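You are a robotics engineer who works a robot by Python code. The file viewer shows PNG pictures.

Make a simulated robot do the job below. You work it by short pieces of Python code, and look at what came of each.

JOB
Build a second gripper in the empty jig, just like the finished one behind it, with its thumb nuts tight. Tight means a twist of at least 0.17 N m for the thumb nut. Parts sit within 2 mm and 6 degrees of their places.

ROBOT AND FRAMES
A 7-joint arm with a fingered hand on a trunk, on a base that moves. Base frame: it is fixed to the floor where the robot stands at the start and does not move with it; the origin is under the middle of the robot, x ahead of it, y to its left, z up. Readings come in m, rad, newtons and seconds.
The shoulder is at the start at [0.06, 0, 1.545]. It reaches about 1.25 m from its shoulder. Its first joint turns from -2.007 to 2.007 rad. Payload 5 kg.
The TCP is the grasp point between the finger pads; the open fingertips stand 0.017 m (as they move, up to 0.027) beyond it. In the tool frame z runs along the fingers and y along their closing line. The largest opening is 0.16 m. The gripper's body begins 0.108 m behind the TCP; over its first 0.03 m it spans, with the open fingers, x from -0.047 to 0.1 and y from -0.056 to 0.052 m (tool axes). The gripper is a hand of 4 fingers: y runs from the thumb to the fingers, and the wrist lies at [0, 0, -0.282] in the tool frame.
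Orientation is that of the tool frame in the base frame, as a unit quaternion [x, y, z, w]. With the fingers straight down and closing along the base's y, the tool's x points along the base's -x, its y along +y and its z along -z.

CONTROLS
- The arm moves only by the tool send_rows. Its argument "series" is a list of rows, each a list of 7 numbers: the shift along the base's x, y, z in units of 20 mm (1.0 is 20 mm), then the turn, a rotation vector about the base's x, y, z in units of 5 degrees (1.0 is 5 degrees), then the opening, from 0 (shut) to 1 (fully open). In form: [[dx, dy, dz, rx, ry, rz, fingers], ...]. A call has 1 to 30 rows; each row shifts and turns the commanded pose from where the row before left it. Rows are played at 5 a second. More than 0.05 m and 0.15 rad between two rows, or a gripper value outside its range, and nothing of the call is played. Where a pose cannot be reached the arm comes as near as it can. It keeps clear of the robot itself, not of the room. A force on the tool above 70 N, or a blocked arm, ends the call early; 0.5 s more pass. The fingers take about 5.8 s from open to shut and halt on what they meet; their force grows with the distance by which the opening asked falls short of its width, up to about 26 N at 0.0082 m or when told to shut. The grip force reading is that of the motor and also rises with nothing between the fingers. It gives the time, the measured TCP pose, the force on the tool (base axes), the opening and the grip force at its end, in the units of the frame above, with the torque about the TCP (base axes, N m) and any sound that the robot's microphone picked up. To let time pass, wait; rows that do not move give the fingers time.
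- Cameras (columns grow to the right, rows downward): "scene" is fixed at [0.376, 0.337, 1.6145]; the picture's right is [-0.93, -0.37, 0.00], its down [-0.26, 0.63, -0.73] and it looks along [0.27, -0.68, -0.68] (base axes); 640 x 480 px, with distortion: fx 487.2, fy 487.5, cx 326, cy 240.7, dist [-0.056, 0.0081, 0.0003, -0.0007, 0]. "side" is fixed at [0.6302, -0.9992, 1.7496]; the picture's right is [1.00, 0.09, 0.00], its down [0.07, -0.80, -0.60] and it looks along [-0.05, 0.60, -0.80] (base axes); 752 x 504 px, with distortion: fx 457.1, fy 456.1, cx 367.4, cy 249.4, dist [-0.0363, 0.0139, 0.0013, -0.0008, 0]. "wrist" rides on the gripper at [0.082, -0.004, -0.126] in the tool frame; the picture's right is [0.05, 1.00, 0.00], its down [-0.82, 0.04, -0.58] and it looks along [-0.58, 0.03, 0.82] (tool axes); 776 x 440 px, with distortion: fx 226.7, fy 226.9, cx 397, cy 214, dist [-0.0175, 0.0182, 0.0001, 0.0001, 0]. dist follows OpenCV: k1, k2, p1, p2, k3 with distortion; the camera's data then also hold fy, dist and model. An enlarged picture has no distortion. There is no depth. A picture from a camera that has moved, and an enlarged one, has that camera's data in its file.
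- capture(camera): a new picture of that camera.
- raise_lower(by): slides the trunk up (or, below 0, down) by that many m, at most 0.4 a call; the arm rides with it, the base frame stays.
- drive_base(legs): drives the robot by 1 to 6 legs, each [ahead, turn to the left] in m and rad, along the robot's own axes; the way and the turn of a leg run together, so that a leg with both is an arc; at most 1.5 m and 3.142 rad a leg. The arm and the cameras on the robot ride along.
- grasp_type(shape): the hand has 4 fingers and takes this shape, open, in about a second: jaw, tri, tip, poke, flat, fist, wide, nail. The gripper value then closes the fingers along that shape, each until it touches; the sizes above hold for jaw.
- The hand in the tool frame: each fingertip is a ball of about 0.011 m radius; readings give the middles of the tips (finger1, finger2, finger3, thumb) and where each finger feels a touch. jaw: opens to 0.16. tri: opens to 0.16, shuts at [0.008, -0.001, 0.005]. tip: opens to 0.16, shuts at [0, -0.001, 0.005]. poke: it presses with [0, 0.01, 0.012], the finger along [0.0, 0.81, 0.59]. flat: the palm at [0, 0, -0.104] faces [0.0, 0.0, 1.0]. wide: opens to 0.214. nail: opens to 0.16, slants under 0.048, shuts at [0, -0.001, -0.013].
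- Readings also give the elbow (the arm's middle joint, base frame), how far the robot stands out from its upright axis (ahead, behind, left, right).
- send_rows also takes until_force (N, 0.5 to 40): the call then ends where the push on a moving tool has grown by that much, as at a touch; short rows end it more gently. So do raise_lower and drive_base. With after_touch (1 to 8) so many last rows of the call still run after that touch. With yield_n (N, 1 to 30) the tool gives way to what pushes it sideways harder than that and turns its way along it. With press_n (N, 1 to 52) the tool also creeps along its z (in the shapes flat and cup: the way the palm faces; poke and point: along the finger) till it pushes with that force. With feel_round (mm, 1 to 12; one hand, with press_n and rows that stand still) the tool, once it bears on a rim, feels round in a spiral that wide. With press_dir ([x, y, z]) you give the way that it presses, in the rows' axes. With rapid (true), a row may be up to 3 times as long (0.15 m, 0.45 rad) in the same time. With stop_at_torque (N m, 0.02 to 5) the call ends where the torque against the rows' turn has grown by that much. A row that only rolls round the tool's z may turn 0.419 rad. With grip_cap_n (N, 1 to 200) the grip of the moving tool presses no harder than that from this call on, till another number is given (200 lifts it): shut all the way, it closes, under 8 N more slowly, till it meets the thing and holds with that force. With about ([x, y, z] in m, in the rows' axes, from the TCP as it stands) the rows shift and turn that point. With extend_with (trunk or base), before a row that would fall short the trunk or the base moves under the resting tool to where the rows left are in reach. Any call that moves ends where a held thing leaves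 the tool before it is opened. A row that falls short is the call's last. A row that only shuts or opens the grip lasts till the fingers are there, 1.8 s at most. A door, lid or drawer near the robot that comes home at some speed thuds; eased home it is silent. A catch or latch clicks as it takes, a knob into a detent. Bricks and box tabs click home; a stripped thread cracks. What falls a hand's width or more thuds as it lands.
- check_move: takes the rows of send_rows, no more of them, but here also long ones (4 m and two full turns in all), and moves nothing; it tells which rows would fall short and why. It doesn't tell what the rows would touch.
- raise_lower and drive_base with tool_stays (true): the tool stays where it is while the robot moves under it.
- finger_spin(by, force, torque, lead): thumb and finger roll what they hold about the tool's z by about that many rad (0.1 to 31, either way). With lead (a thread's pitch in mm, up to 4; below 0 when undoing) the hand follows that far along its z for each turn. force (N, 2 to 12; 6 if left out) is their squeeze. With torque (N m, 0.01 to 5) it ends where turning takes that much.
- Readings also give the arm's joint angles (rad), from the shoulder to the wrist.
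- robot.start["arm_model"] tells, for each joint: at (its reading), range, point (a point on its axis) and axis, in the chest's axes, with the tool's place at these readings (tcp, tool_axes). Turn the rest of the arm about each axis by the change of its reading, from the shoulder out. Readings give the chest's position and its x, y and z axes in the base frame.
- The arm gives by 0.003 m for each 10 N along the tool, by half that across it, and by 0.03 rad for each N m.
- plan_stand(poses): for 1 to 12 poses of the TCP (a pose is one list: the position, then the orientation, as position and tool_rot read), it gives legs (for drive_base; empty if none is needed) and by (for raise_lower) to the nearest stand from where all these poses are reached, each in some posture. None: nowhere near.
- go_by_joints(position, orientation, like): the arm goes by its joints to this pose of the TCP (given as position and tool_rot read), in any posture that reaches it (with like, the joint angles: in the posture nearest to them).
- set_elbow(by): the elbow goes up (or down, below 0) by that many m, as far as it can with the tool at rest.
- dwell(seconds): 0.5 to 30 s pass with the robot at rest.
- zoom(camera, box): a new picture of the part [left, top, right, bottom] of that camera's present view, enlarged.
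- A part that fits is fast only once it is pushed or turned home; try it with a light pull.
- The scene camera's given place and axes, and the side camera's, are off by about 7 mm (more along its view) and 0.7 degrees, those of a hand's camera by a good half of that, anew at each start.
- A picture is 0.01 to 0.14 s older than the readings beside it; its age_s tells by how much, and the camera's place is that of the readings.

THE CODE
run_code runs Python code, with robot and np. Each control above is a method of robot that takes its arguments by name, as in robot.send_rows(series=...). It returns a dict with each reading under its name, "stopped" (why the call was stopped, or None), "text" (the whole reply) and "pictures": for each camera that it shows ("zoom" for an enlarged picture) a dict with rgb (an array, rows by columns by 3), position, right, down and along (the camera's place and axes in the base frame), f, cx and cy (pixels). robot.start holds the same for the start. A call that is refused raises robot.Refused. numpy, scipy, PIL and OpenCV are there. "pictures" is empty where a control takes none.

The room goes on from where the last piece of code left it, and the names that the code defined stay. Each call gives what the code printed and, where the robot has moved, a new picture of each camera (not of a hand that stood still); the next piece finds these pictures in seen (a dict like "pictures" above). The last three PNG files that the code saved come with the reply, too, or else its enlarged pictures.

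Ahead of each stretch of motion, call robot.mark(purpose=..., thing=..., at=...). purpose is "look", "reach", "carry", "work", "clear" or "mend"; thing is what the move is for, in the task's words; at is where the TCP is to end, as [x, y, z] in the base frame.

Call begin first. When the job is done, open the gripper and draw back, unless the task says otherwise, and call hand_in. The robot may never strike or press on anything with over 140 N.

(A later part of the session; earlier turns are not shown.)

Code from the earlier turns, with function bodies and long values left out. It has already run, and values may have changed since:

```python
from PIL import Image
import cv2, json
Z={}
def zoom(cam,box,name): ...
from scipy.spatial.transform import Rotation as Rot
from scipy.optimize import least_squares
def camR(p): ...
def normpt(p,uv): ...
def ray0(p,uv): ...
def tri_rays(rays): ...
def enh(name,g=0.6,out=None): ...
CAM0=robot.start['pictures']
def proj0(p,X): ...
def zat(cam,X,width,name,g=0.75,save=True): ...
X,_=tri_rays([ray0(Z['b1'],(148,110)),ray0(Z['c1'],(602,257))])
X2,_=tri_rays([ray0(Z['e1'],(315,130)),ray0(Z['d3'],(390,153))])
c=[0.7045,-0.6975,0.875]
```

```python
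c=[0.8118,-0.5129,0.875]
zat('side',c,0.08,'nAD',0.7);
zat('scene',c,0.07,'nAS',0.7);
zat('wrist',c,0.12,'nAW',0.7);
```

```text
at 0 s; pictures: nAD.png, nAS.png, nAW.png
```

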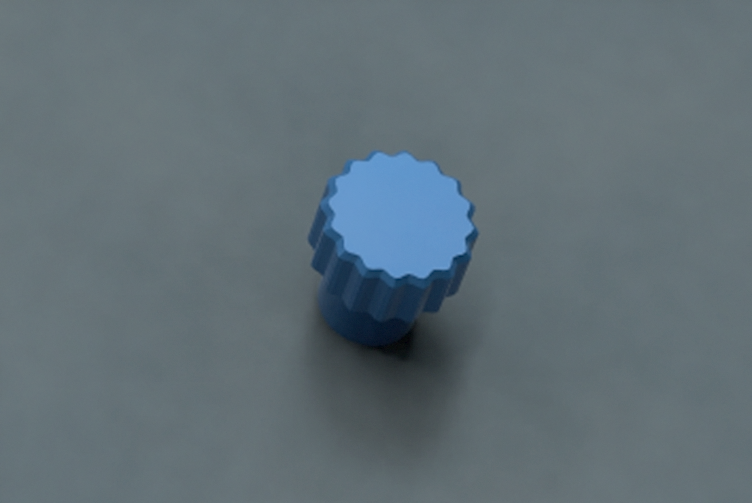

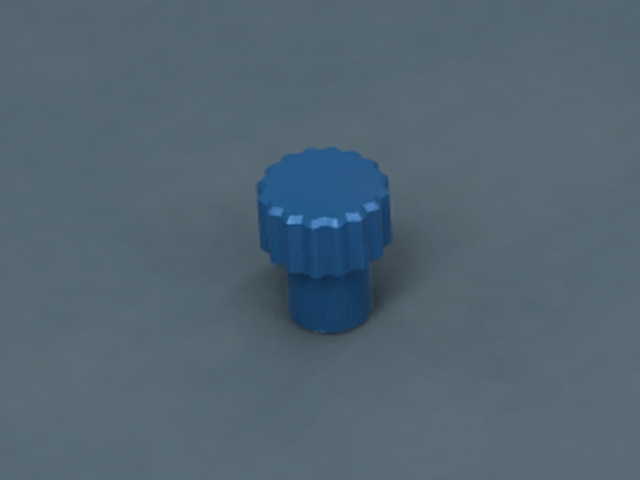

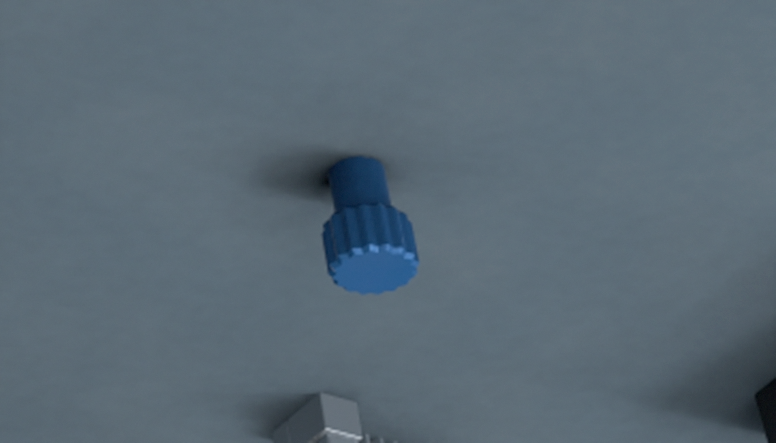

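```python
c=[0.5179,-0.544,0.875]
zat('side',c,0.08,'nBD',0.7);
zat('scene',c,0.07,'nBS',0.7);
zat('wrist',c,0.12,'nBW',0.7);
```

```text
at 0 s; pictures: nBD.png, nBS.png, nBW.png
```

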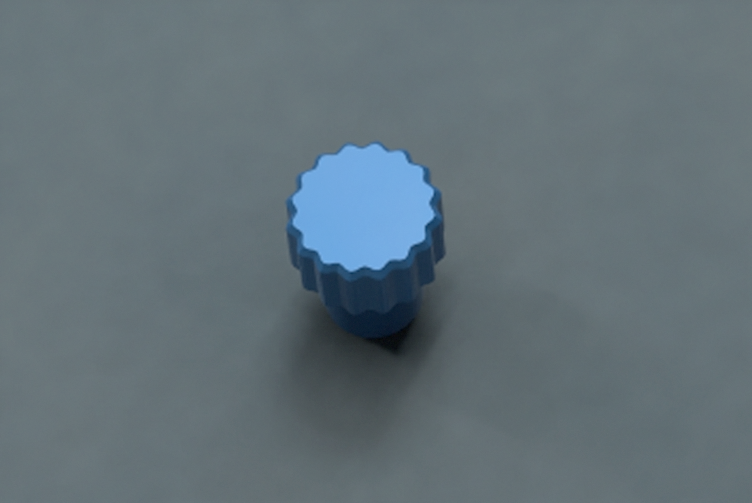

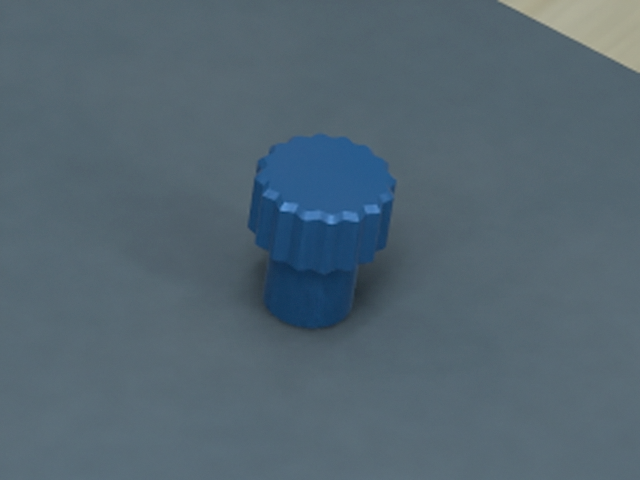

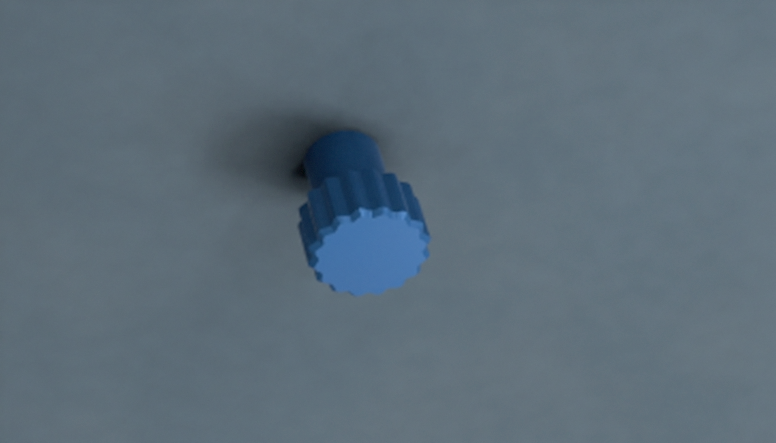

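```python
zat('side',[0.8787,-0.1396,0.878],0.07,'pD',0.8);
zat('scene',[0.6971,0.002,0.897],0.18,'hS',1.3);
zat('side',[0.6971,0.002,0.897],0.2,'hD',1.6);
```

```text
at 0 s; pictures: pD.png, hS.png, hD.png
```

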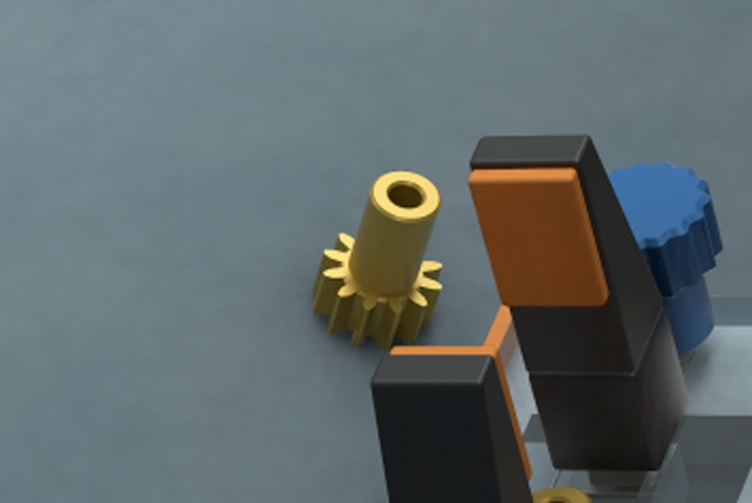

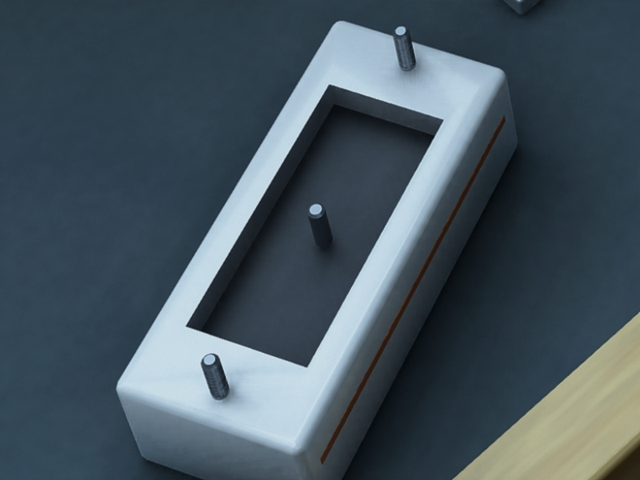

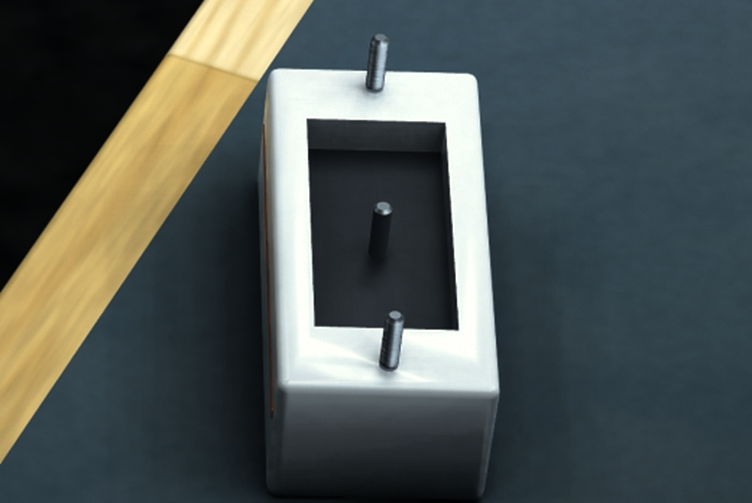

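```python
zat('scene',[0.7027,-0.204,0.875],0.19,'gS',0.8);
zat('side',[0.7027-0.02,-0.204-0.052,0.878],0.13,'gD1',0.8);
zat('side',[0.7027+0.02,-0.204+0.052,0.878],0.13,'gD2',0.8);
```

```text
at 0 s; pictures: gS.png, gD1.png, gD2.png
```

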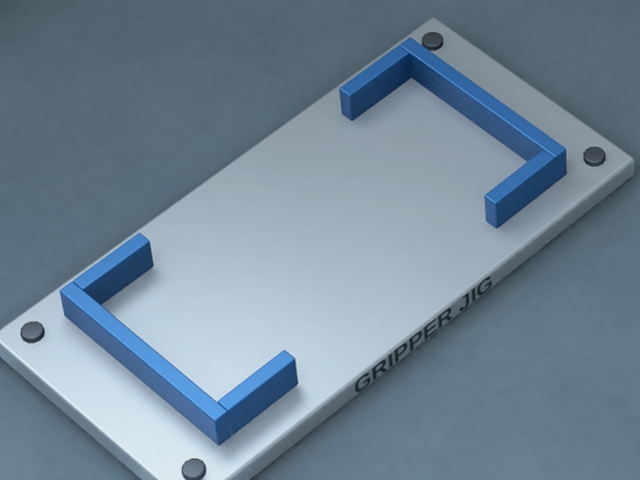

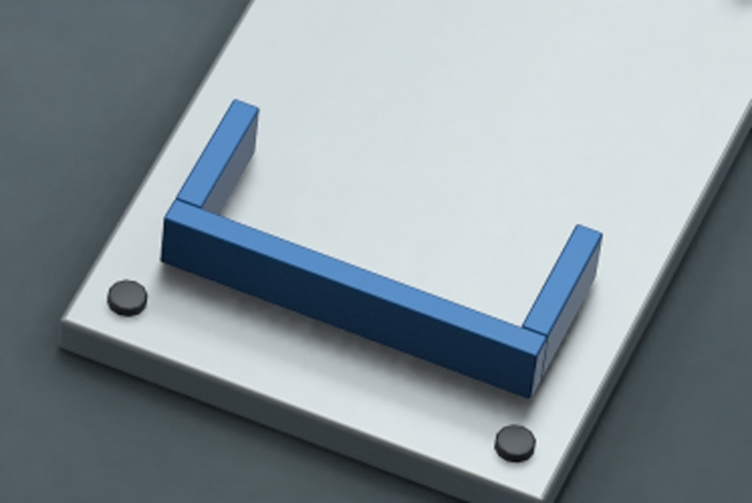

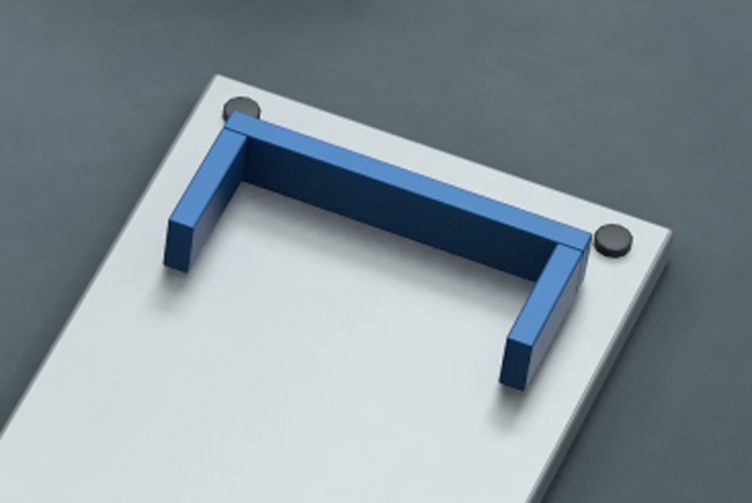

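```python
for n in ['a1','a3','b1','b2','b3','e1','e2','e3','jigS','finS','finS2','finS3','houS']: Z[n]['cam']='scene'
for n in ['a2','c1','c2','c3','d1','d2','d3','jigD','finD','finD2','finD3','houD','hand0']: Z[n]['cam']='side'
for n in ['w0a','w0b','w0c']: Z[n]['cam']='wrist'
for n in Z:
    if Z[n].get('cam')=='wrist': Z[n]['st']='s0'
P={};PR={}   # values (mm, deg), priors
def par(**k):
    for a,b in k.items(): P.setdefault(a,float(b))
def par6(n,sp,sr):
    for i in range(6):
        P.setdefault(f'{n}{i}',0.0); PR[f'{n}{i}']=(0.0,sp if i<3 else sr)
par6('scene',5,0.5);par6('side',5,0.5);par6('wrist',2.7,0.28);par6('s0_',0.3,0.05)
PR['scene2']=(0,8);PR['side2']=(0,8)
par(z0=862)
OB={}
def obj(n,x,y,a): par(**{n+'_x':x,n+'_y':y,n+'_a':a}); OB[n]='flat'
def objT(n,P=P):
    k=OB[n]
    if callable(k): return k(P)
    if k=='flat':
        a=np.radians(P[n+'_a']);c,s=np.cos(a),np.sin(a)
        return np.array([[c,-s,0],[s,c,0],[0,0,1]]),np.array([P[n+'_x'],P[n+'_y'],P['z0']])
    R=Rot.from_euler('ZYX',[P[n+'_a'],P[n+'_b'],P[n+'_c']],degrees=True).as_matrix()
    return R,np.array([P[n+'_x'],P[n+'_y'],P[n+'_z']])
def obj6(n,x,y,z,a,b=0,c=0): par(**{n+'_x':x,n+'_y':y,n+'_z':z,n+'_a':a,n+'_b':b,n+'_c':c}); OB[n]='free'
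def rv(v): return cv2.Rodrigues(np.radians(np.array(v,float)))[0]
def camT(p,P=P):
    if 'R0' not in p: p['R0']=camR(p)
    R=p['R0'];t=np.array(p['position'])*1000
    ns=([p['st']+'_'] if p['cam']=='wrist' and p.get('st') and p['st']+'_0' in P else [])+[p['cam']]
    for n in ns:
        t=t+R@np.array([P[f'{n}{i}'] for i in range(3)]); R=R@rv([P[f'{n}{i}'] for i in range(3,6)])
    return R,t
def proj(p,X,P=P):
    R,t=camT(p,P); c=(np.atleast_2d(X)-t)@R
    if p.get('dist') is not None:
        K=np.array([[p['f'],0,p['cx']],[0,p.get('fy',p['f']),p['cy']],[0,0,1]])
        return cv2.projectPoints(c.reshape(-1,1,3),np.zeros(3),np.zeros(3),K,np.array(p['dist']))[0].reshape(-1,2)
    return c[:,:2]/c[:,2:]*p['f']+[p['cx'],p['cy']]
def ray(p,uv):
    if isinstance(p,str): p=Z[p]
    R,t=camT(p); n=normpt(p,uv); d=R@np.array([n[0],n[1],1]); return t,d/np.linalg.norm(d)
def onz(p,uv,z):
    o,d=ray(p,uv); return o+d*(z-o[2])/d[2]
def tri(*a): return tri_rays([ray(n,uv) for n,uv in a])
OBS=[]
def ob(pic,o,L,sig=1.5):
    for e,uv in L:
        OBS.append(dict(pic=pic,o=o,e=e,code=compile('('+e+')','','eval'),n=normpt(Z[pic],uv),sig=sig))
def resid(Q,obs):
    ct={};ot={};r=[]
    for o in obs:
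        p=Z[o['pic']]
        if o['pic'] not in ct: ct[o['pic']]=camT(p,Q)
        if o['o'] not in ot: ot[o['o']]=objT(o['o'],Q)
        R,t=ct[o['pic']];Ro,to=ot[o['o']]
        c=(Ro@np.array(eval(o['code'],{'np':np},Q),float)+to-t)@R
        r.append((c[:2]/c[2]-o['n'])*p['f']/o['sig'])
    return np.concatenate(r)
def solve(keys=None,obs=None,verbose=True,thr=2.5):
    global SD
    obs=OBS if obs is None else obs
    keys=list(P) if keys is None else keys
    x0=np.array([P[k] for k in keys])
    def f(x):
        Q=dict(P);Q.update(zip(keys,x))
        return np.concatenate([resid(Q,obs),[(Q[k]-PR[k][0])/PR[k][1] for k in keys if k in PR],(x-x0)*1e-3])
    def jac(x):
        f0=f(x);J=np.zeros((len(f0),len(x)))
        for i in range(len(x)):
            y=x.copy();y[i]+=1e-3;J[:,i]=(f(y)-f0)/1e-3
        return J
    s=least_squares(f,x0,jac=jac,loss='soft_l1',f_scale=2,max_nfev=25,x_scale='jac')
    P.update(zip(keys,map(float,s.x)))
    SD=dict(zip(keys,np.sqrt(np.diag(np.linalg.inv(s.jac.T@s.jac)))))
    r=resid(P,obs).reshape(-1,2)
    if verbose:
        print('rms',np.sqrt((r**2).mean()))
        for o,e in zip(obs,r):
            if np.linalg.norm(e)>thr: print('  out',o['pic'],o['o'],o['e'],e*o['sig'])
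def show(*pre):
    for q in pre: print('  '.join(f"{k}={P[k]:.2f}({SD.get(k,0):.2f})" for k in P if k.startswith(q)))
# racks
obj('rA',926,-503,76);obj('rB',395,-671,10)
par(r_bx=6,r_by=7,r_yi=11,r_yo=19,r_L=48,r_h=10,r_ph=30,r_yt=7.5,r_t0=14,r_p=4.71)
PT='0,0,r_ph'
ob('rBD','rB',[(PT,(227,144)),('-r_bx,-r_yo,r_h',(206,345)),('r_L,-r_yo,r_h',(624,300)),('r_L,-r_yi,r_h',(625,246)),('-r_bx,-r_yi,r_h',(207.5,287)),('r_bx,-r_yi,r_h',(299,278)),('r_bx,r_by,r_h',(301,156)),('-r_bx,-r_yo,0',(224,374)),('r_L,-r_yo,0',(635,329)),('r_t0,-r_yt,r_h',(357.5,248)),('r_t0+7*r_p,-r_yt,r_h',(613,222))])
ob('rBS','rB',[(PT,(428,211)),('r_L,-r_yo,r_h',(108,209)),('r_bx,r_by,r_h',(369,323)),('-r_bx,r_by,r_h',(441,329)),('r_bx,r_by,0',(358,372)),('-r_bx,r_by,0',(431,378))])
ob('rBW','rB',[(PT,(394,176)),('-r_bx,-r_yo,r_h',(286,103)),('r_L,-r_yo,r_h',(335,348)),('r_L,-r_yi,r_h',(374,344)),('-r_bx,-r_yi,r_h',(329,98)),('-r_bx,r_by,r_h',(423,87)),('-r_bx,-r_yo,0',(289,76)),('-r_bx,r_by,0',(420,58))])
ob('rAD','rA',[(PT,(336,263)),('r_L,-r_yo,r_h',(510,132)),('r_L,-r_yi,r_h',(464,112)),('-r_bx,-r_yo,r_h',(407,414)),('-r_bx,-r_yi,r_h',(357,391)),('-r_bx,r_by,r_h',(246,341)),('r_bx,r_by,r_h',(272,281)),('-r_bx,-r_yo,0',(389,445)),('-r_bx,r_by,0',(229,374))])
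ob('rAS','rA',[(PT,(435,140)),('r_L,-r_yo,r_h',(152,308)),('r_bx,r_by,r_h',(442,263)),('-r_bx,r_by,r_h',(496,235)),('r_bx,r_by,0',(448,309)),('-r_bx,r_by,0',(501,280)),('r_L,-r_yo,0',(159,354))])
ob('rAW','rA',[(PT,(343,261)),('-r_bx,r_by,0',(320,134)),('r_bx,r_by,0',(356,141)),('r_L,-r_yo,r_h',(442,252))])
# jig
obj('jig',703,-204,68.7)
par(g_sx=80,g_sy=36,g_sz=11,g_ix=65,g_iy=30,g_t=5,g_z0=8,g_z1=20,g_ex=40)
ob('gS','jig',[('-g_sx,-g_sy,g_sz',(432.5,39.5)),('-g_sx,g_sy,g_sz',(594.5,155)),('g_sx,-g_sy,g_sz',(32.5,331)),('g_sx,g_sy,g_sz',(193.5,468)),
('-g_ix,-g_iy,g_z1',(411,53)),('-g_ix,g_iy,g_z1',(543,151)),('g_ix,-g_iy,g_z1',(83,290)),('g_ix,g_iy,g_z1',(217,402)),
('-g_ix-g_t,-g_iy-g_t,g_z1',(411,37)),('-g_ix-g_t,g_iy+g_t,g_z1',(567,150)),('g_ix+g_t,-g_iy-g_t,g_z1',(60,290)),('g_ix+g_t,g_iy+g_t,g_z1',(215,419)),('g_ix+g_t,g_iy+g_t,g_z0',(219,445)),
('-g_ex,-g_iy,g_z1',(350,95)),('-g_ex,-g_iy,g_z0',(352,121)),('-g_ex,g_iy+g_t,g_z1',(496,203)),('-g_ex,g_iy+g_t,g_z0',(497,228))],1.0)
ob('gD1','jig',[('-g_sx,g_sy,g_sz',(127,295)),('-g_sx,-g_sy,g_sz',(515.5,440.5)),('-g_ix,g_iy,g_z1',(201,207)),('-g_ix,-g_iy,g_z1',(523,326)),('-g_ix-g_t,g_iy+g_t,g_z1',(165,217)),('-g_ix-g_t,-g_iy-g_t,g_z1',(536,355)),('-g_ix-g_t,g_iy+g_t,g_z0',(161,260)),('-g_ix-g_t,-g_iy-g_t,g_z0',(530,398)),('-g_ex,g_iy,g_z1',(260,107)),('-g_ex,-g_iy-g_t,g_z1',(603,233))],1.0)
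ob('gD2','jig',[('g_sx,-g_sy,g_sz',(613.5,238)),('g_ix,g_iy,g_z1',(247,135)),('g_ix,-g_iy,g_z1',(559,243)),('g_ix+g_t,-g_iy-g_t,g_z1',(591,234)),('g_ex,g_iy,g_z1',(192,228)),('g_ex,g_iy,g_z0',(187,273)),('g_ex,-g_iy-g_t,g_z1',(532,346)),('g_ex,-g_iy-g_t,g_z0',(525,391))],1.0)
# housing
obj('hou',697,2,92.8)
par(h_st=55,h_sz=60,h_pz=50,h_px=41,h_py=19,h_z=44,h_fz=33)
ob('hS','hou',[('-h_st,0,h_sz',(401.5,30.5)),('h_st,0,h_sz',(209.5,359)),('0,0,h_pz',(315.5,209.5)),('-h_px,-h_py,h_z',(329,84)),('-h_px,h_py,h_z',(444,120)),('h_px,h_py,h_z',(307.5,367)),('h_px,-h_py,h_z',(186,326)),('-h_px,-h_py,h_fz',(335,104))],1.0)
ob('hD','hou',[('-h_st,0,h_sz',(395,315)),('h_st,0,h_sz',(380.5,38)),('0,0,h_pz',(383.5,206)),('h_px,h_py,h_z',(307,119)),('h_px,-h_py,h_z',(446,123)),('-h_px,-h_py,h_z',(459,330)),('-h_px,h_py,h_z',(314,326)),('h_px,-h_py,h_fz',(441,152))],1.0)
# jaws
obj('jA',803,-698,-80);obj('jB',633,-431,97)
par(j_a=7.5,j_b=8,j_zb=18,j_zt=62,j_tt=6)
ob('jAD','jA',[('j_a-j_tt,-j_b,j_zt',(352,173)),('j_a-j_tt,j_b,j_zt',(476,160)),('j_a,j_b,j_zt',(486,208)),('j_a,-j_b,j_zt',(363,221)),('-j_a,-j_b,j_zb',(279,203)),('j_a,-j_b,j_zb',(305,321)),('j_a,-j_b,0',(281,364)),('j_a,j_b,0',(397,353)),('-j_a,-j_b,0',(254,249))])
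ob('jAS','jA',[('j_a-j_tt,j_b,j_zt',(280,125)),('j_a-j_tt,-j_b,j_zt',(374,134)),('-j_a,j_b,j_zb',(271,355)),('-j_a,-j_b,j_zb',(362,364)),('-j_a,j_b,0',(272,447)),('-j_a,-j_b,0',(362,457))])
ob('jAW','jA',[('j_a,-j_b,0',(362,84)),('-j_a,-j_b,0',(423,79)),('j_a,-j_b,j_zb',(358,152)),('-j_a,-j_b,j_zb',(420,147)),('j_a,-j_b,j_zt',(347,310)),('j_a-j_tt,-j_b,j_zt',(372,308)),('j_a-j_tt,j_b,j_zt',(382,342))])
ob('jBD','jB',[('j_a,j_b,j_zt',(327,141)),('j_a,-j_b,j_zt',(443,136)),('j_a-j_tt,-j_b,j_zt',(447,170)),('j_a-j_tt,j_b,j_zt',(330,175)),('-j_a,j_b,j_zb',(325,391)),('-j_a,-j_b,j_zb',(439,386)),('-j_a,j_b,0',(322,464)),('-j_a,-j_b,0',(433,459))])
ob('jBS','jB',[('j_a-j_tt,-j_b,j_zt',(271,95)),('j_a-j_tt,j_b,j_zt',(378,110)),('j_a,j_b,j_zt',(370,136)),('j_a,-j_b,j_zt',(263,121)),('j_a,-j_b,j_zb',(257,319)),('j_a,j_b,j_zb',(361,335)),('j_a,-j_b,0',(255,410)),('j_a,j_b,0',(357,426))])
ob('jBW','jB',[('-j_a,j_b,0',(273,77)),('j_a,j_b,0',(333,72)),('-j_a,j_b,j_zb',(296,136)),('j_a,j_b,j_zb',(359,131)),('j_a-j_tt,j_b,j_zt',(394,270)),('j_a,j_b,j_zt',(419,268)),('j_a-j_tt,-j_b,j_zt',(385,311))])
# cover
obj('cov',704,-698,65)
par(c_l=64,c_wi=26,c_wo=29,c_z0=13,c_z1=18)
ob('cvD','cov',[('c_l,c_wo,c_z1',(382,39)),('c_l,c_wi,c_z1',(390,42)),('-c_l,c_wo,c_z1',(200,380)),('-c_l,c_wi,c_z1',(208.5,384)),('c_l,-c_wi,c_z1',(533.5,120)),('c_l,-c_wo,c_z1',(541.5,123)),('-c_l,-c_wi,c_z1',(360,472)),('-c_l,-c_wo,c_z1',(369,476))],1.0)
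ob('cvS','cov',[('c_l,-c_wo,c_z1',(61,279)),('c_l,-c_wi,c_z1',(69,284)),('c_l,-c_wi,c_z0',(70,297)),('-c_l,-c_wo,c_z1',(412,90)),('-c_l,-c_wi,c_z1',(419,94)),('c_l,c_wi,c_z1',(214,372)),('c_l,c_wo,c_z1',(222,378)),('c_l,c_wo,c_z0',(223,391)),('-c_l,c_wi,c_z1',(566,175)),('-c_l,c_wo,c_z1',(573,179)),('-c_l,c_wo,c_z0',(573,191))],1.0)
ob('cvW','cov',[('-c_l,c_wo,c_z1',(182,99)),('-c_l,c_wo,c_z0',(187,85)),('c_l,c_wo,c_z1',(637,244)),('c_l,c_wo,c_z0',(633,231)),('-c_l,-c_wo,c_z1',(96,226)),('c_l,-c_wo,c_z1',(534,359))],1.0)
# nuts, pinion, mat corners
for n,x,y in [('nA',812,-513),('nB',518,-544),('pin',879,-140),('m1',393,-586),('m2',880,-790)]: obj(n,x,y,0); PR[n+'_a']=(0,1)
par(n_h=25,p_h=30)
for pic,o,uv in [('nAD','nA',(401,215)),('nAS','nA',(323,184)),('nAW','nA',(373,270)),('nBD','nB',(363.5,207)),('nBS','nB',(325,174)),('nBW','nB',(371.5,254))]: ob(pic,o,[('0,0,n_h',uv)])
ob('pD','pin',[('0,0,p_h',(405.5,195.5))]);ob('e2','pin',[('0,0,p_h',(286.5,170))])
for pic,o,uv in [('b3','m1',(441,373)),('c3','m1',(223.5,179)),('w0a','m1',(391,197)),('jAS','m2',(81,121)),('jAW','m2',(120,254))]: ob(pic,o,[('0,0,0',uv)])
import time;t0=time.time();solve();print(time.time()-t0)
show('scene','side','wrist','z0','r_','rA','rB','g_','jig','h_','hou','j_','jA','jB','c_','cov','n','p')
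```

```text
rms 0.9774571918882488
  out rBD rB -r_bx,-r_yo,0 [-4.0584 -1.655 ]
  out rBS rB -r_bx,r_by,r_h [-0.1431  4.09  ]
  out jAD jA j_a,-j_b,j_zt [-1.4927 -4.135 ]
  out jAS jA j_a-j_tt,j_b,j_zt [ 0.7233 -4.6397]
  out jAS jA -j_a,j_b,j_zb [ 0.2677 -4.4608]
  out jAS jA -j_a,j_b,0 [ 0.366  -4.0207]
  out jBD jB j_a-j_tt,j_b,j_zt [-0.0919  4.0105]
  out jBD jB -j_a,j_b,j_zb [1.4681 4.2498]
  out jBS jB j_a-j_tt,j_b,j_zt [-1.469   4.3809]
  out cvW cov c_l,c_wo,c_z0 [ 2.4907 -1.2806]
  out cvW cov c_l,-c_wo,c_z1 [-1.5113 -3.4858]
4.681223630905151
scene0=0.37(3.93)  scene1=0.47(3.36)  scene2=-8.96(5.72)  scene3=0.04(0.04)  scene4=-0.02(0.14)  scene5=0.03(0.13)
side0=-0.02(3.21)  side1=0.28(3.01)  side2=3.34(4.73)  side3=-0.01(0.05)  side4=0.01(0.12)  side5=0.05(0.15)
wrist0=4.60(3.11)  wrist1=2.07(2.53)  wrist2=0.40(2.35)  wrist3=0.09(0.08)  wrist4=0.17(0.12)  wrist5=0.37(0.16)
z0=862.30(3.44)
r_bx=5.80(0.07)  r_by=5.75(0.15)  r_yi=10.82(0.17)  r_yo=18.31(0.18)  r_L=47.85(0.30)  r_h=9.80(0.15)  r_ph=29.58(0.27)  r_yt=7.49(0.22)  r_t0=13.41(0.22)  r_p=4.72(0.05)
rA_x=926.42(4.15)  rA_y=-503.10(3.58)  rA_a=66.08(0.26)
rB_x=394.22(2.36)  rB_y=-671.22(3.07)  rB_a=11.17(0.23)
g_sx=80.92(0.49)  g_sy=35.90(0.23)  g_sz=10.55(0.26)  g_ix=65.57(0.39)  g_iy=29.73(0.19)  g_t=4.61(0.09)  g_z0=9.34(0.28)  g_z1=20.84(0.27)  g_ex=40.08(0.26)
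jig_x=703.21(3.26)  jig_y=-203.89(3.80)  jig_a=68.60(0.19)
h_st=55.91(0.38)  h_sz=58.95(0.53)  h_pz=47.57(0.53)  h_px=41.80(0.27)  h_py=18.92(0.15)  h_z=41.99(0.45)  h_fz=31.75(0.52)
hou_x=697.93(3.50)  hou_y=3.68(4.56)  hou_a=92.64(0.21)
j_a=8.03(0.08)  j_b=8.38(0.07)  j_zb=19.88(0.22)  j_zt=61.62(0.40)  j_tt=6.03(0.15)
jA_x=801.74(3.63)  jA_y=-698.59(3.46)  jA_a=-79.60(0.44)
jB_x=633.55(2.88)  jB_y=-432.67(3.20)  jB_a=98.82(0.46)
c_l=63.92(0.38)  c_wi=26.04(0.19)  c_wo=28.91(0.19)  c_z0=14.03(0.22)  c_z1=17.99(0.19)
cov_x=704.04(3.21)  cov_y=-697.79(3.33)  cov_a=64.83(0.19)
nA_x=812.11(3.60)  nA_y=-513.76(3.38)  nA_a=0.00(1.00)  nB_x=517.27(2.52)  nB_y=-544.95(3.03)  nB_a=0.00(1.00)  n_h=25.81(0.26)
pin_x=879.98(4.06)  pin_y=-138.80(4.27)  pin_a=-0.00(1.00)  p_h=28.70(0.41)
at 0 s; pictures: none, as the robot has not moved
```

```python
obj6('fin',905,-283,895,68.6,0,-20)
par(f_r1=28,f_r2=28,f_j1=28,f_j2=28,f_jz=50,f_nz=46,f_cz=42,f_pz=32)
n0=len(OBS)
H='g_z0+'
ob('finS2','fin',[('g_sx,-g_sy,g_sz',(120.5,264)),('-g_sx,g_sy,g_sz',(492,208)),('g_sx,g_sy,g_sz',(217,380.5))],1.0)
ob('finD2','fin',[('g_sx,-g_sy,g_sz',(464,143.5)),('-g_sx,g_sy,g_sz',(242.5,352.5)),('-g_sx,-g_sy,g_sz',(381.5,362))],1.0)
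ob('finS3','fin',[('0,0,g_z0+f_pz+p_h',(309.5,168)),('f_r2-r_L,r_yi,g_z0+h_fz+r_h',(441,227)),('f_r2-r_L,r_yo,g_z0+h_fz+r_h',(471,265)),('-h_px,h_py,g_z0+h_z',(602,185)),('h_px,h_py,g_z0+h_z',(137,467)),
 ('f_j2+j_a,j_b,g_z0+f_jz',(117,378)),('f_j2+j_a,j_b,g_z0+f_jz+j_zb',(130,311)),('f_j2-j_a+j_tt,j_b,g_z0+f_jz+j_zt',(224,130)),('f_j2-j_a+j_tt,-j_b,g_z0+f_jz+j_zt',(149,40)),
 ('-f_j1+j_a,j_b,g_z0+f_jz',(454,176)),('-f_j1+j_a,j_b,g_z0+f_jz+j_zb',(474,108))],2)
ob('finD3','fin',[('0,0,g_z0+f_pz+p_h',(292,192)),('-f_r1+r_L,-r_yi,g_z0+h_fz+r_h',(416,200)),('-f_r1+r_L,-r_yo,g_z0+h_fz+r_h',(465,202)),('-f_r1-r_bx,-r_yo,g_z0+h_fz+r_h',(368,447)),('-f_r1-r_bx,-r_yi,g_z0+h_fz+r_h',(317,443)),('h_px,-h_py,g_z0+h_z',(510,97)),('-h_px,-h_py,g_z0+h_z',(360,472)),
 ('-f_j1-j_a,-j_b,g_z0+f_jz+j_zb',(261,324)),('-f_j1-j_a,j_b,g_z0+f_jz+j_zb',(147,319)),('-f_j1+j_a-j_tt,-j_b,g_z0+f_jz+j_zt',(224,65)),('-f_j1+j_a-j_tt,j_b,g_z0+f_jz+j_zt',(109,63)),('f_j2-j_a,-j_b,g_z0+f_jz',(399,152)),('f_j2-j_a,j_b,g_z0+f_jz',(290,149))],2)
ob('finS','fin',[('-h_st,0,g_z0+f_nz+n_h',(471,83)),('h_st,0,g_z0+f_nz+n_h',(178.5,254)),('c_l,c_wo,g_z0+f_cz',(210,378)),('-c_l,c_wo,g_z0+f_cz',(533,179))],1.0)
ob('finD','fin',[('-h_st,0,g_z0+f_nz+n_h',(315.5,275)),('c_l,-c_wo,g_z0+f_cz',(496,108)),('-c_l,-c_wo,g_z0+f_cz',(404,347))],1.0)
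solve(thr=3)
show('fin','f_','h_','g_','z0','p_','r_')
```

```text
rms 0.6295641905348902
fin_x=903.35(4.06)  fin_y=-286.30(3.70)  fin_z=895.85(3.50)  fin_a=68.84(0.21)  fin_b=-0.06(0.10)  fin_c=-25.39(0.13)
f_r1=30.19(0.41)  f_r2=30.04(0.36)  f_j1=29.96(0.27)  f_j2=29.87(0.26)  f_jz=46.48(0.40)  f_nz=45.39(0.55)  f_cz=44.43(0.47)  f_pz=30.09(0.52)
h_st=56.07(0.35)  h_sz=57.08(0.45)  h_pz=45.69(0.45)  h_px=41.83(0.26)  h_py=18.93(0.14)  h_z=40.08(0.34)  h_fz=29.95(0.37)
g_sx=81.01(0.48)  g_sy=36.00(0.22)  g_sz=9.24(0.21)  g_ix=65.61(0.38)  g_iy=29.77(0.18)  g_t=4.65(0.08)  g_z0=7.97(0.20)  g_z1=19.52(0.20)  g_ex=40.15(0.25)
z0=859.48(3.64)
p_h=27.54(0.37)
r_bx=5.80(0.07)  r_by=5.76(0.14)  r_yi=10.93(0.15)  r_yo=18.44(0.17)  r_L=47.89(0.29)  r_h=9.78(0.14)  r_ph=29.44(0.25)  r_yt=7.63(0.20)  r_t0=13.37(0.22)  r_p=4.72(0.05)
at 0 s; pictures: none, as the robot has not moved
```

```python
def rect(x0,x1,y0,y1,z): return np.array([[x0,y0,z],[x1,y0,z],[x1,y1,z],[x0,y1,z],[x0,y0,z]],float)
def boxw(x0,x1,y0,y1,z0,z1):
    a,b=rect(x0,x1,y0,y1,z0),rect(x0,x1,y0,y1,z1)
    return [a,b]+[np.array([a[i],b[i]]) for i in range(4)]
def circ(x,y,z,r):
    t=np.linspace(0,2*np.pi,41); return np.c_[x+r*np.cos(t),y+r*np.sin(t),z+0*t]
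def W_hou():
    return boxw(-64,64,-28,28,0,P['h_z'])+boxw(-P['h_px'],P['h_px'],-P['h_py'],P['h_py'],P['h_fz'],P['h_z'])+[circ(s*P['h_st'],0,z,2.5) for s in(-1,1) for z in (P['h_z'],P['h_sz'])]+[circ(0,0,z,2.5) for z in (P['h_fz'],P['h_pz'])]
def W_rack():
    L=boxw(-P['r_bx'],P['r_L'],-P['r_yo'],-P['r_yi'],0,P['r_h'])+boxw(-P['r_bx'],P['r_bx'],-P['r_yi'],P['r_by'],0,P['r_h'])+boxw(-5,5,-5,5,P['r_h'],P['r_ph'])
    for k in range(8):
        x=P['r_t0']+k*P['r_p']; L.append(np.array([[x-1.7,-P['r_yi'],P['r_h']],[x-.5,-P['r_yt'],P['r_h']],[x+.5,-P['r_yt'],P['r_h']],[x+1.7,-P['r_yi'],P['r_h']]]))
    return L
def W_pin():
    L=[circ(0,0,P['p_h'],6),circ(0,0,P['p_h'],3),circ(0,0,10,6),circ(0,0,0,10.5)]
    for k in range(12):
        a=np.radians(30*k);L.append(np.array([[7*np.cos(a),7*np.sin(a),9.6],[10.5*np.cos(a),10.5*np.sin(a),9.6]]))
    return L
def W_nut(): return [circ(0,0,P['n_h'],10),circ(0,0,14,10),circ(0,0,0,6)]
def W_jaw():
    a,b=P['j_a'],P['j_b'];t=rect(a-P['j_tt'],a,-b,b,P['j_zt']);m=rect(-a,a,-b,b,P['j_zb'])
    return boxw(-a,a,-b,b,0,P['j_zb'])+[t]+[np.array([t[i],m[i]]) for i in range(4)]
def W_cov():
    z0,z1=P['c_z0'],P['c_z1']
    return boxw(-P['c_l'],P['c_l'],-P['c_wo'],P['c_wo'],z0,z1)+[circ(s*56,0,z1,3.2) for s in(-1,1)]+[circ(0,0,z1,7),rect(16,40,-6,6,z1),rect(-40,-16,-6,6,z1)]
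def overlay(name,items,g=0.75,out=None,s=1.5,crop=None):
    p=Z[name]; im=((p['rgb']/255.)**g*255).astype(np.uint8)
    im=cv2.resize(im,None,fx=s,fy=s,interpolation=cv2.INTER_CUBIC)
    cols=[(255,0,0),(0,255,0),(255,0,255),(0,255,255),(255,255,0)]
    for i,(T,W) in enumerate(items):
        R,t=objT(T) if isinstance(T,str) else T
        for l in W:
            uv=(proj(p,l@R.T+t)+0.5)*s-0.5
            cv2.polylines(im,[np.round(np.clip(uv,-1e4,1e4)*16).astype(np.int32)],False,cols[i%5],1,cv2.LINE_AA,4)
    if crop: im=im[int(crop[1]*s):int(crop[3]*s),int(crop[0]*s):int(crop[2]*s)]
    Image.fromarray(im).save((out or name+'_o')+'.png')
overlay('houS',[('hou',W_hou())],1.2);overlay('hD',[('hou',W_hou())],1.2);overlay('rBD',[('rB',W_rack())])
show('n','c_','j_')
```

```text
nA_x=812.33(3.59)  nA_y=-518.86(3.04)  nA_a=0.00(1.00)  nB_x=517.19(2.58)  nB_y=-550.20(2.54)  nB_a=0.00(1.00)  n_h=25.61(0.23)
c_l=64.07(0.37)  c_wi=26.09(0.19)  c_wo=28.98(0.19)  c_z0=14.39(0.21)  c_z1=18.43(0.17)
j_a=8.16(0.07)  j_b=8.38(0.06)  j_zb=19.91(0.18)  j_zt=61.46(0.37)  j_tt=6.12(0.12)
at 0 s; pictures: houS_o.png, hD_o.png, rBD_o.png
```

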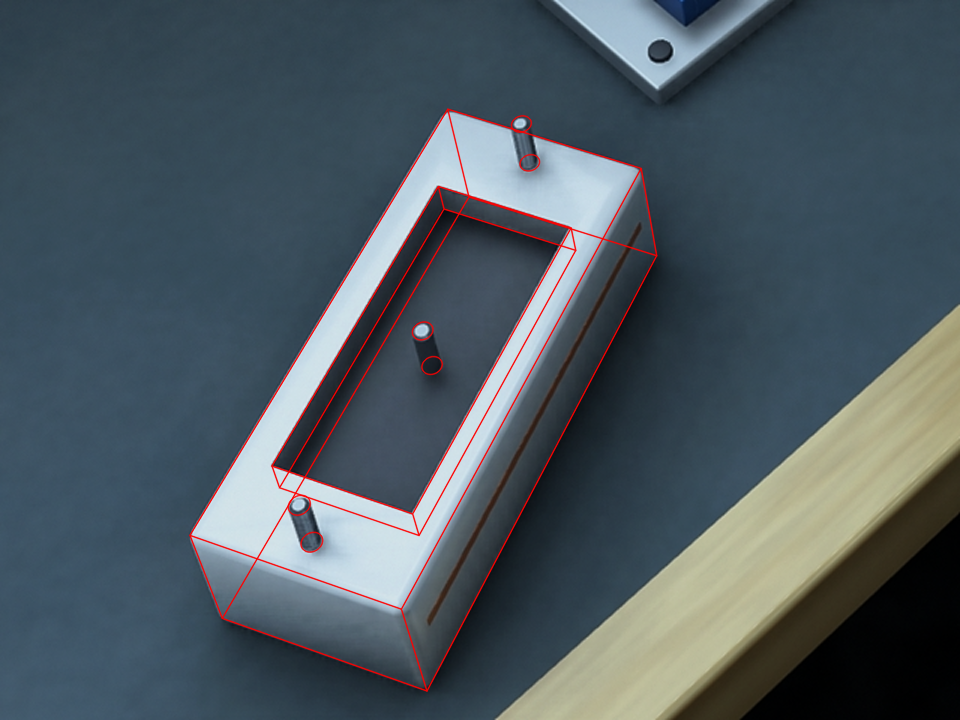

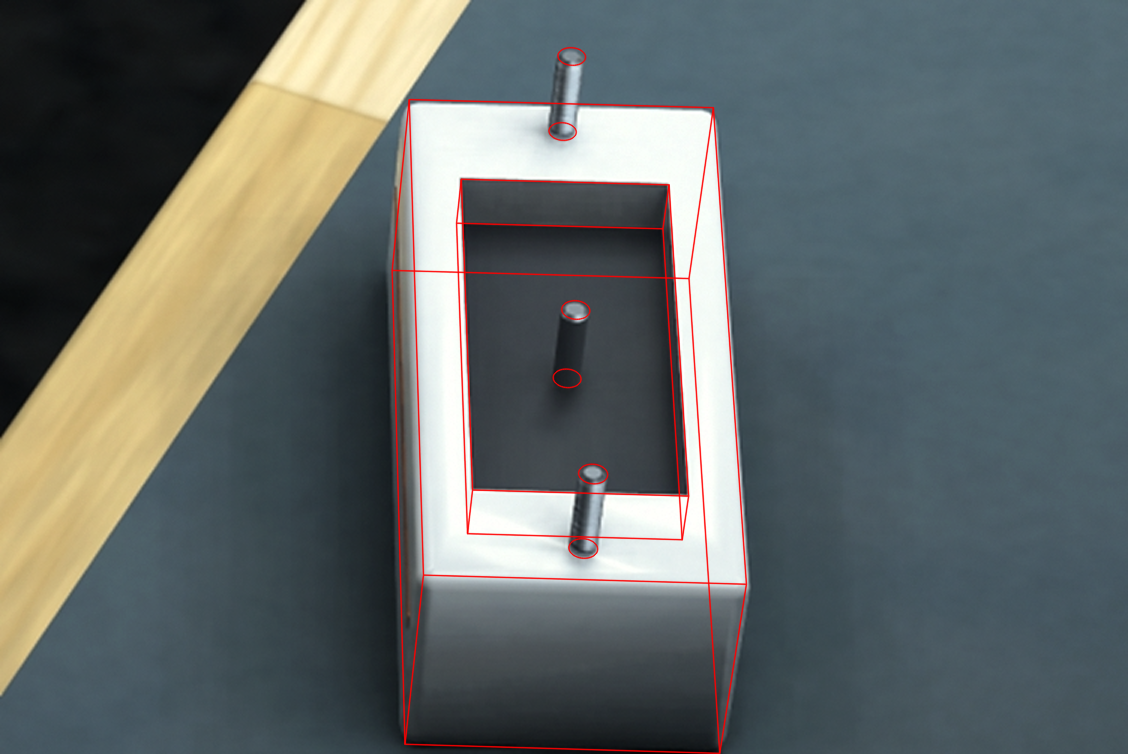

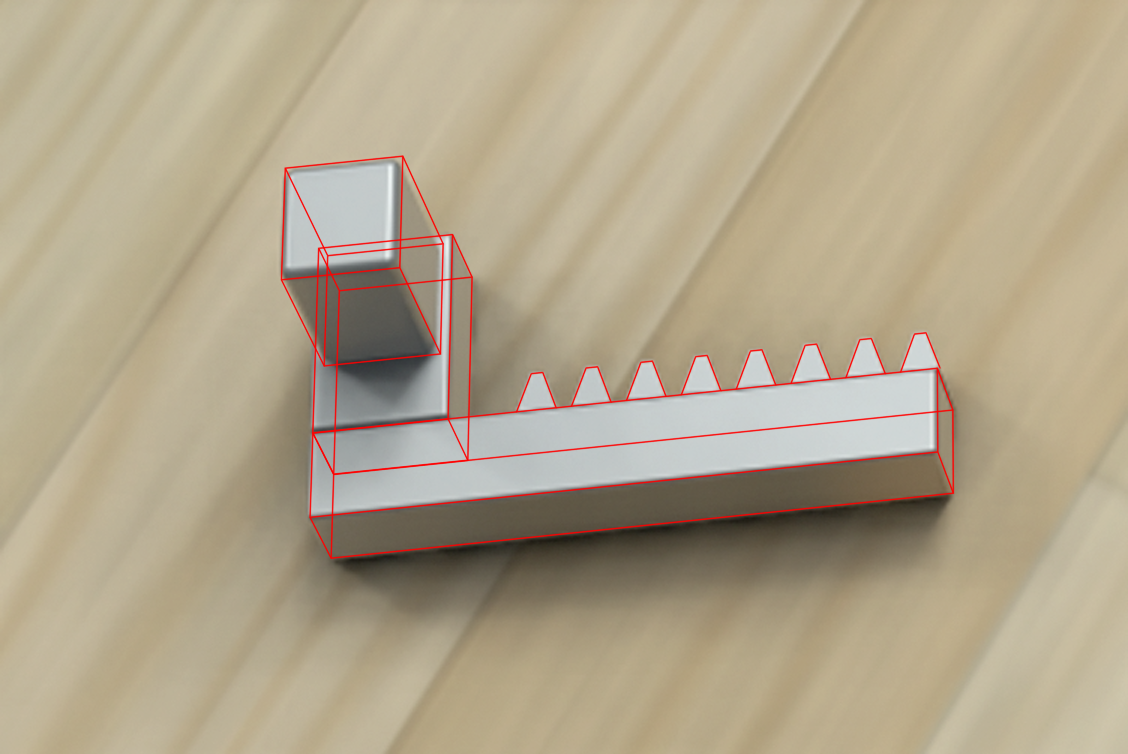

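```python
overlay('e2',[('pin',W_pin())],0.7,s=3,crop=(200,120,420,340));overlay('nBS',[('nB',W_nut())],0.7,s=3,crop=(200,110,440,350));overlay('cvD',[('cov',W_cov())],s=2,crop=(170,20,570,500))
```

```text
at 0 s; pictures: e2_o.png, nBS_o.png, cvD_o.png
```

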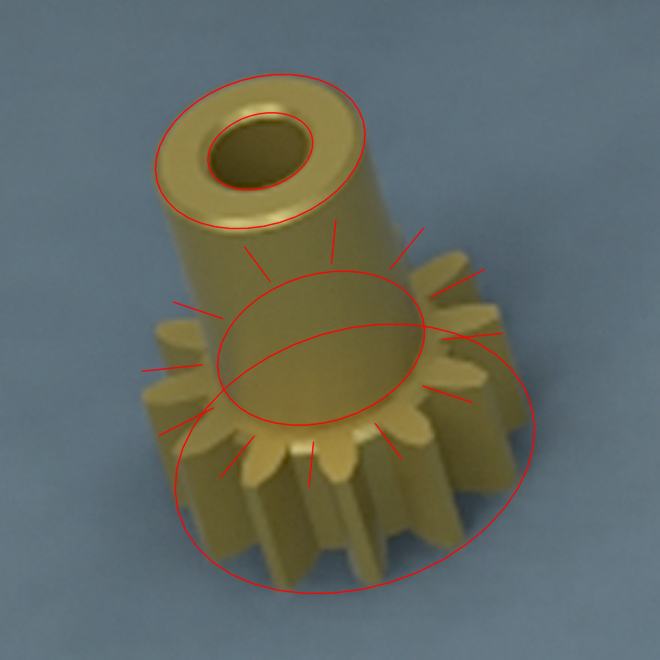

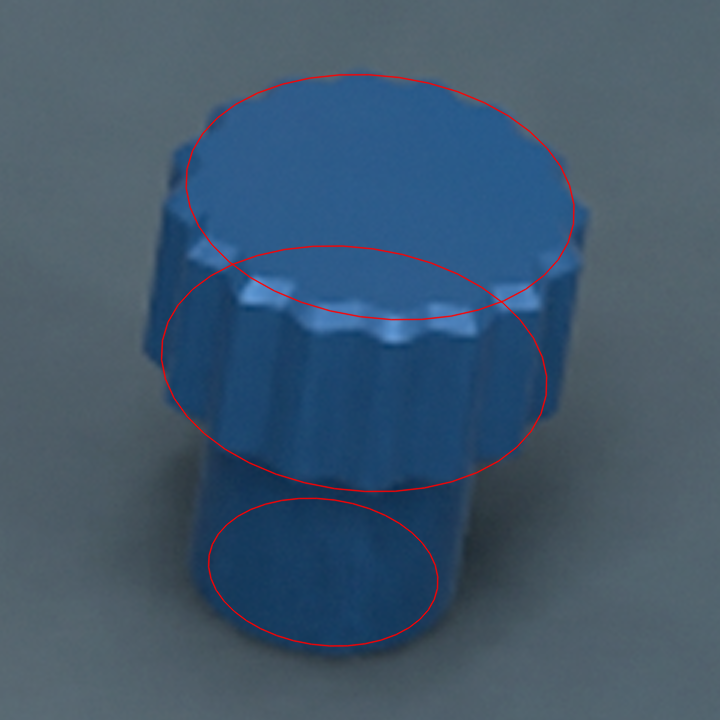

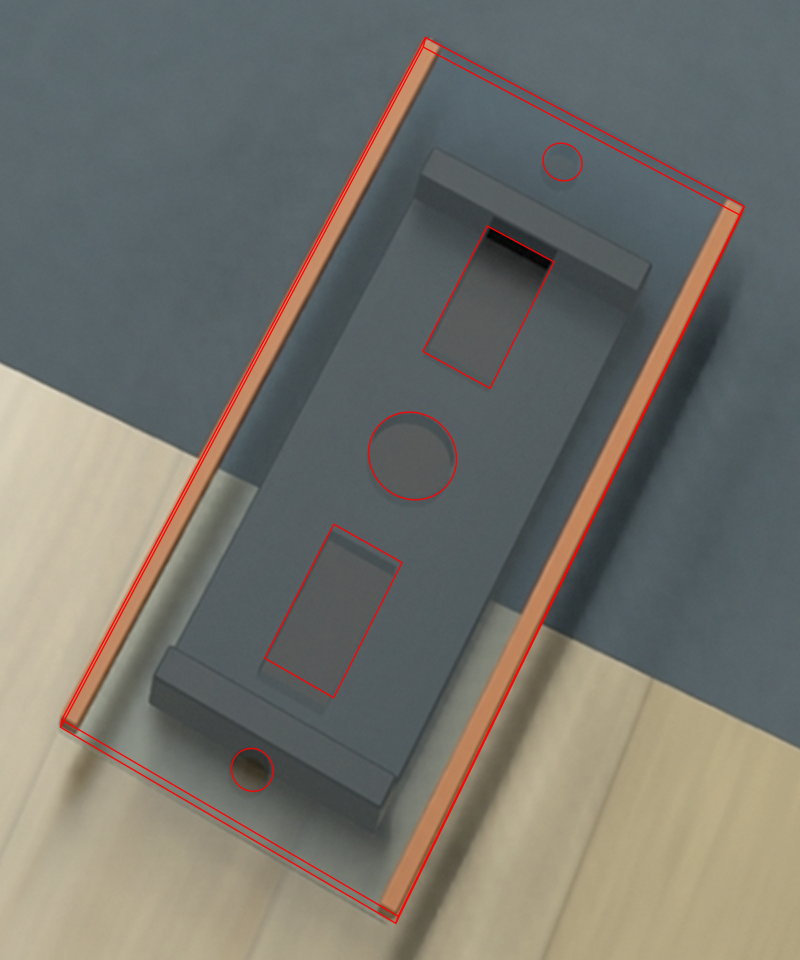

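```python
for c in CAM0: CAM0[c]['cam']=c
Rj,tj=objT('jig')
def toj(X): R,t=objT('jig'); return (np.array(X)-t)@R
for c,uv in [('side',(621,125)),('side',(523,500)),('side',(442,76)),('side',(226,385)),('scene',(326,122)),('scene',(0,298)),('scene',(501,206))]:
    X=onz(CAM0[c],uv,P['z0']);print(c,uv,X.round(),toj(X).round())
for n in ['rA','rB','jA','jB','nA','nB','pin','cov','hou','fin']: print(n,objT(n)[1].round(1),toj(objT(n)[1]).round())
print('robot',toj([0,0,0]))
R0=np.diag([-1.,1,-1])
def Rpsi(psi): return Rot.from_euler('z',psi,degrees=True).as_matrix()@R0
def quat(psi): return list(map(float,Rot.from_matrix(Rpsi(psi)).as_quat()))
poses=[[.698,0,.89]+quat(-87),[.703,-.208,.9]+quat(-111),[.703,-.208,.92]+quat(68.6),[.926,-.507,.89]+quat(66),[.394,-.675,.89]+quat(11),[.802,-.703,.9]+quat(-80),[.704,-.70,.88]+quat(-115),[.88,-.143,.89]+quat(-30)]
print(robot.plan_stand(poses=poses)['text'])
zoom('side',[0,0,330,380],'mount');zoom('side',[500,0,752,300],'wall');enh('wall',0.5)
```

```text
side (621, 125) [1313.  206.  859.] [ 608. -418.    0.]
side (523, 500) [ 888. -859.  859.] [-539. -409.    0.]
side (442, 76) [763. 416. 859.] [604. 172.   0.]
side (226, 385) [ 322. -703.  859.] [-599.  175.    0.]
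scene (326, 122) [ 878. -915.  859.] [-594. -420.    0.]
scene (0, 298) [1235.    0.  859.] [ 388. -420.    0.]
scene (501, 206) [ 319. -692.  859.] [-590.  182.    0.]
rA [ 926.8 -508.2  859.5] [-198. -317.    0.]
rB [ 394.1 -676.9  859.5] [-549.  117.    0.]
jA [ 802.1 -703.9  859.5] [-426. -273.    0.]
jB [ 633.4 -437.7  859.5] [-239.  -19.    0.]
nA [ 812.3 -518.9  859.5] [-249. -215.    0.]
nB [ 517.2 -550.2  859.5] [-386.   49.    0.]
pin [ 879.9 -143.1  859.5] [ 125. -141.    0.]
cov [ 704.3 -703.4  859.5] [-461. -181.    0.]
hou [697.5  -0.4 859.5] [192.  81.   0.]
fin [ 903.4 -286.3  895.9] [   0. -215.   36.]
robot [ -61.6338  730.6917 -859.4799]
legs: [[0.0, -0.785], [0.3182, 0.0], [0.0, 0.785]]
by: -0.1
at 0 s; pictures: scene, wrist, side, mount.png, wall.png
```

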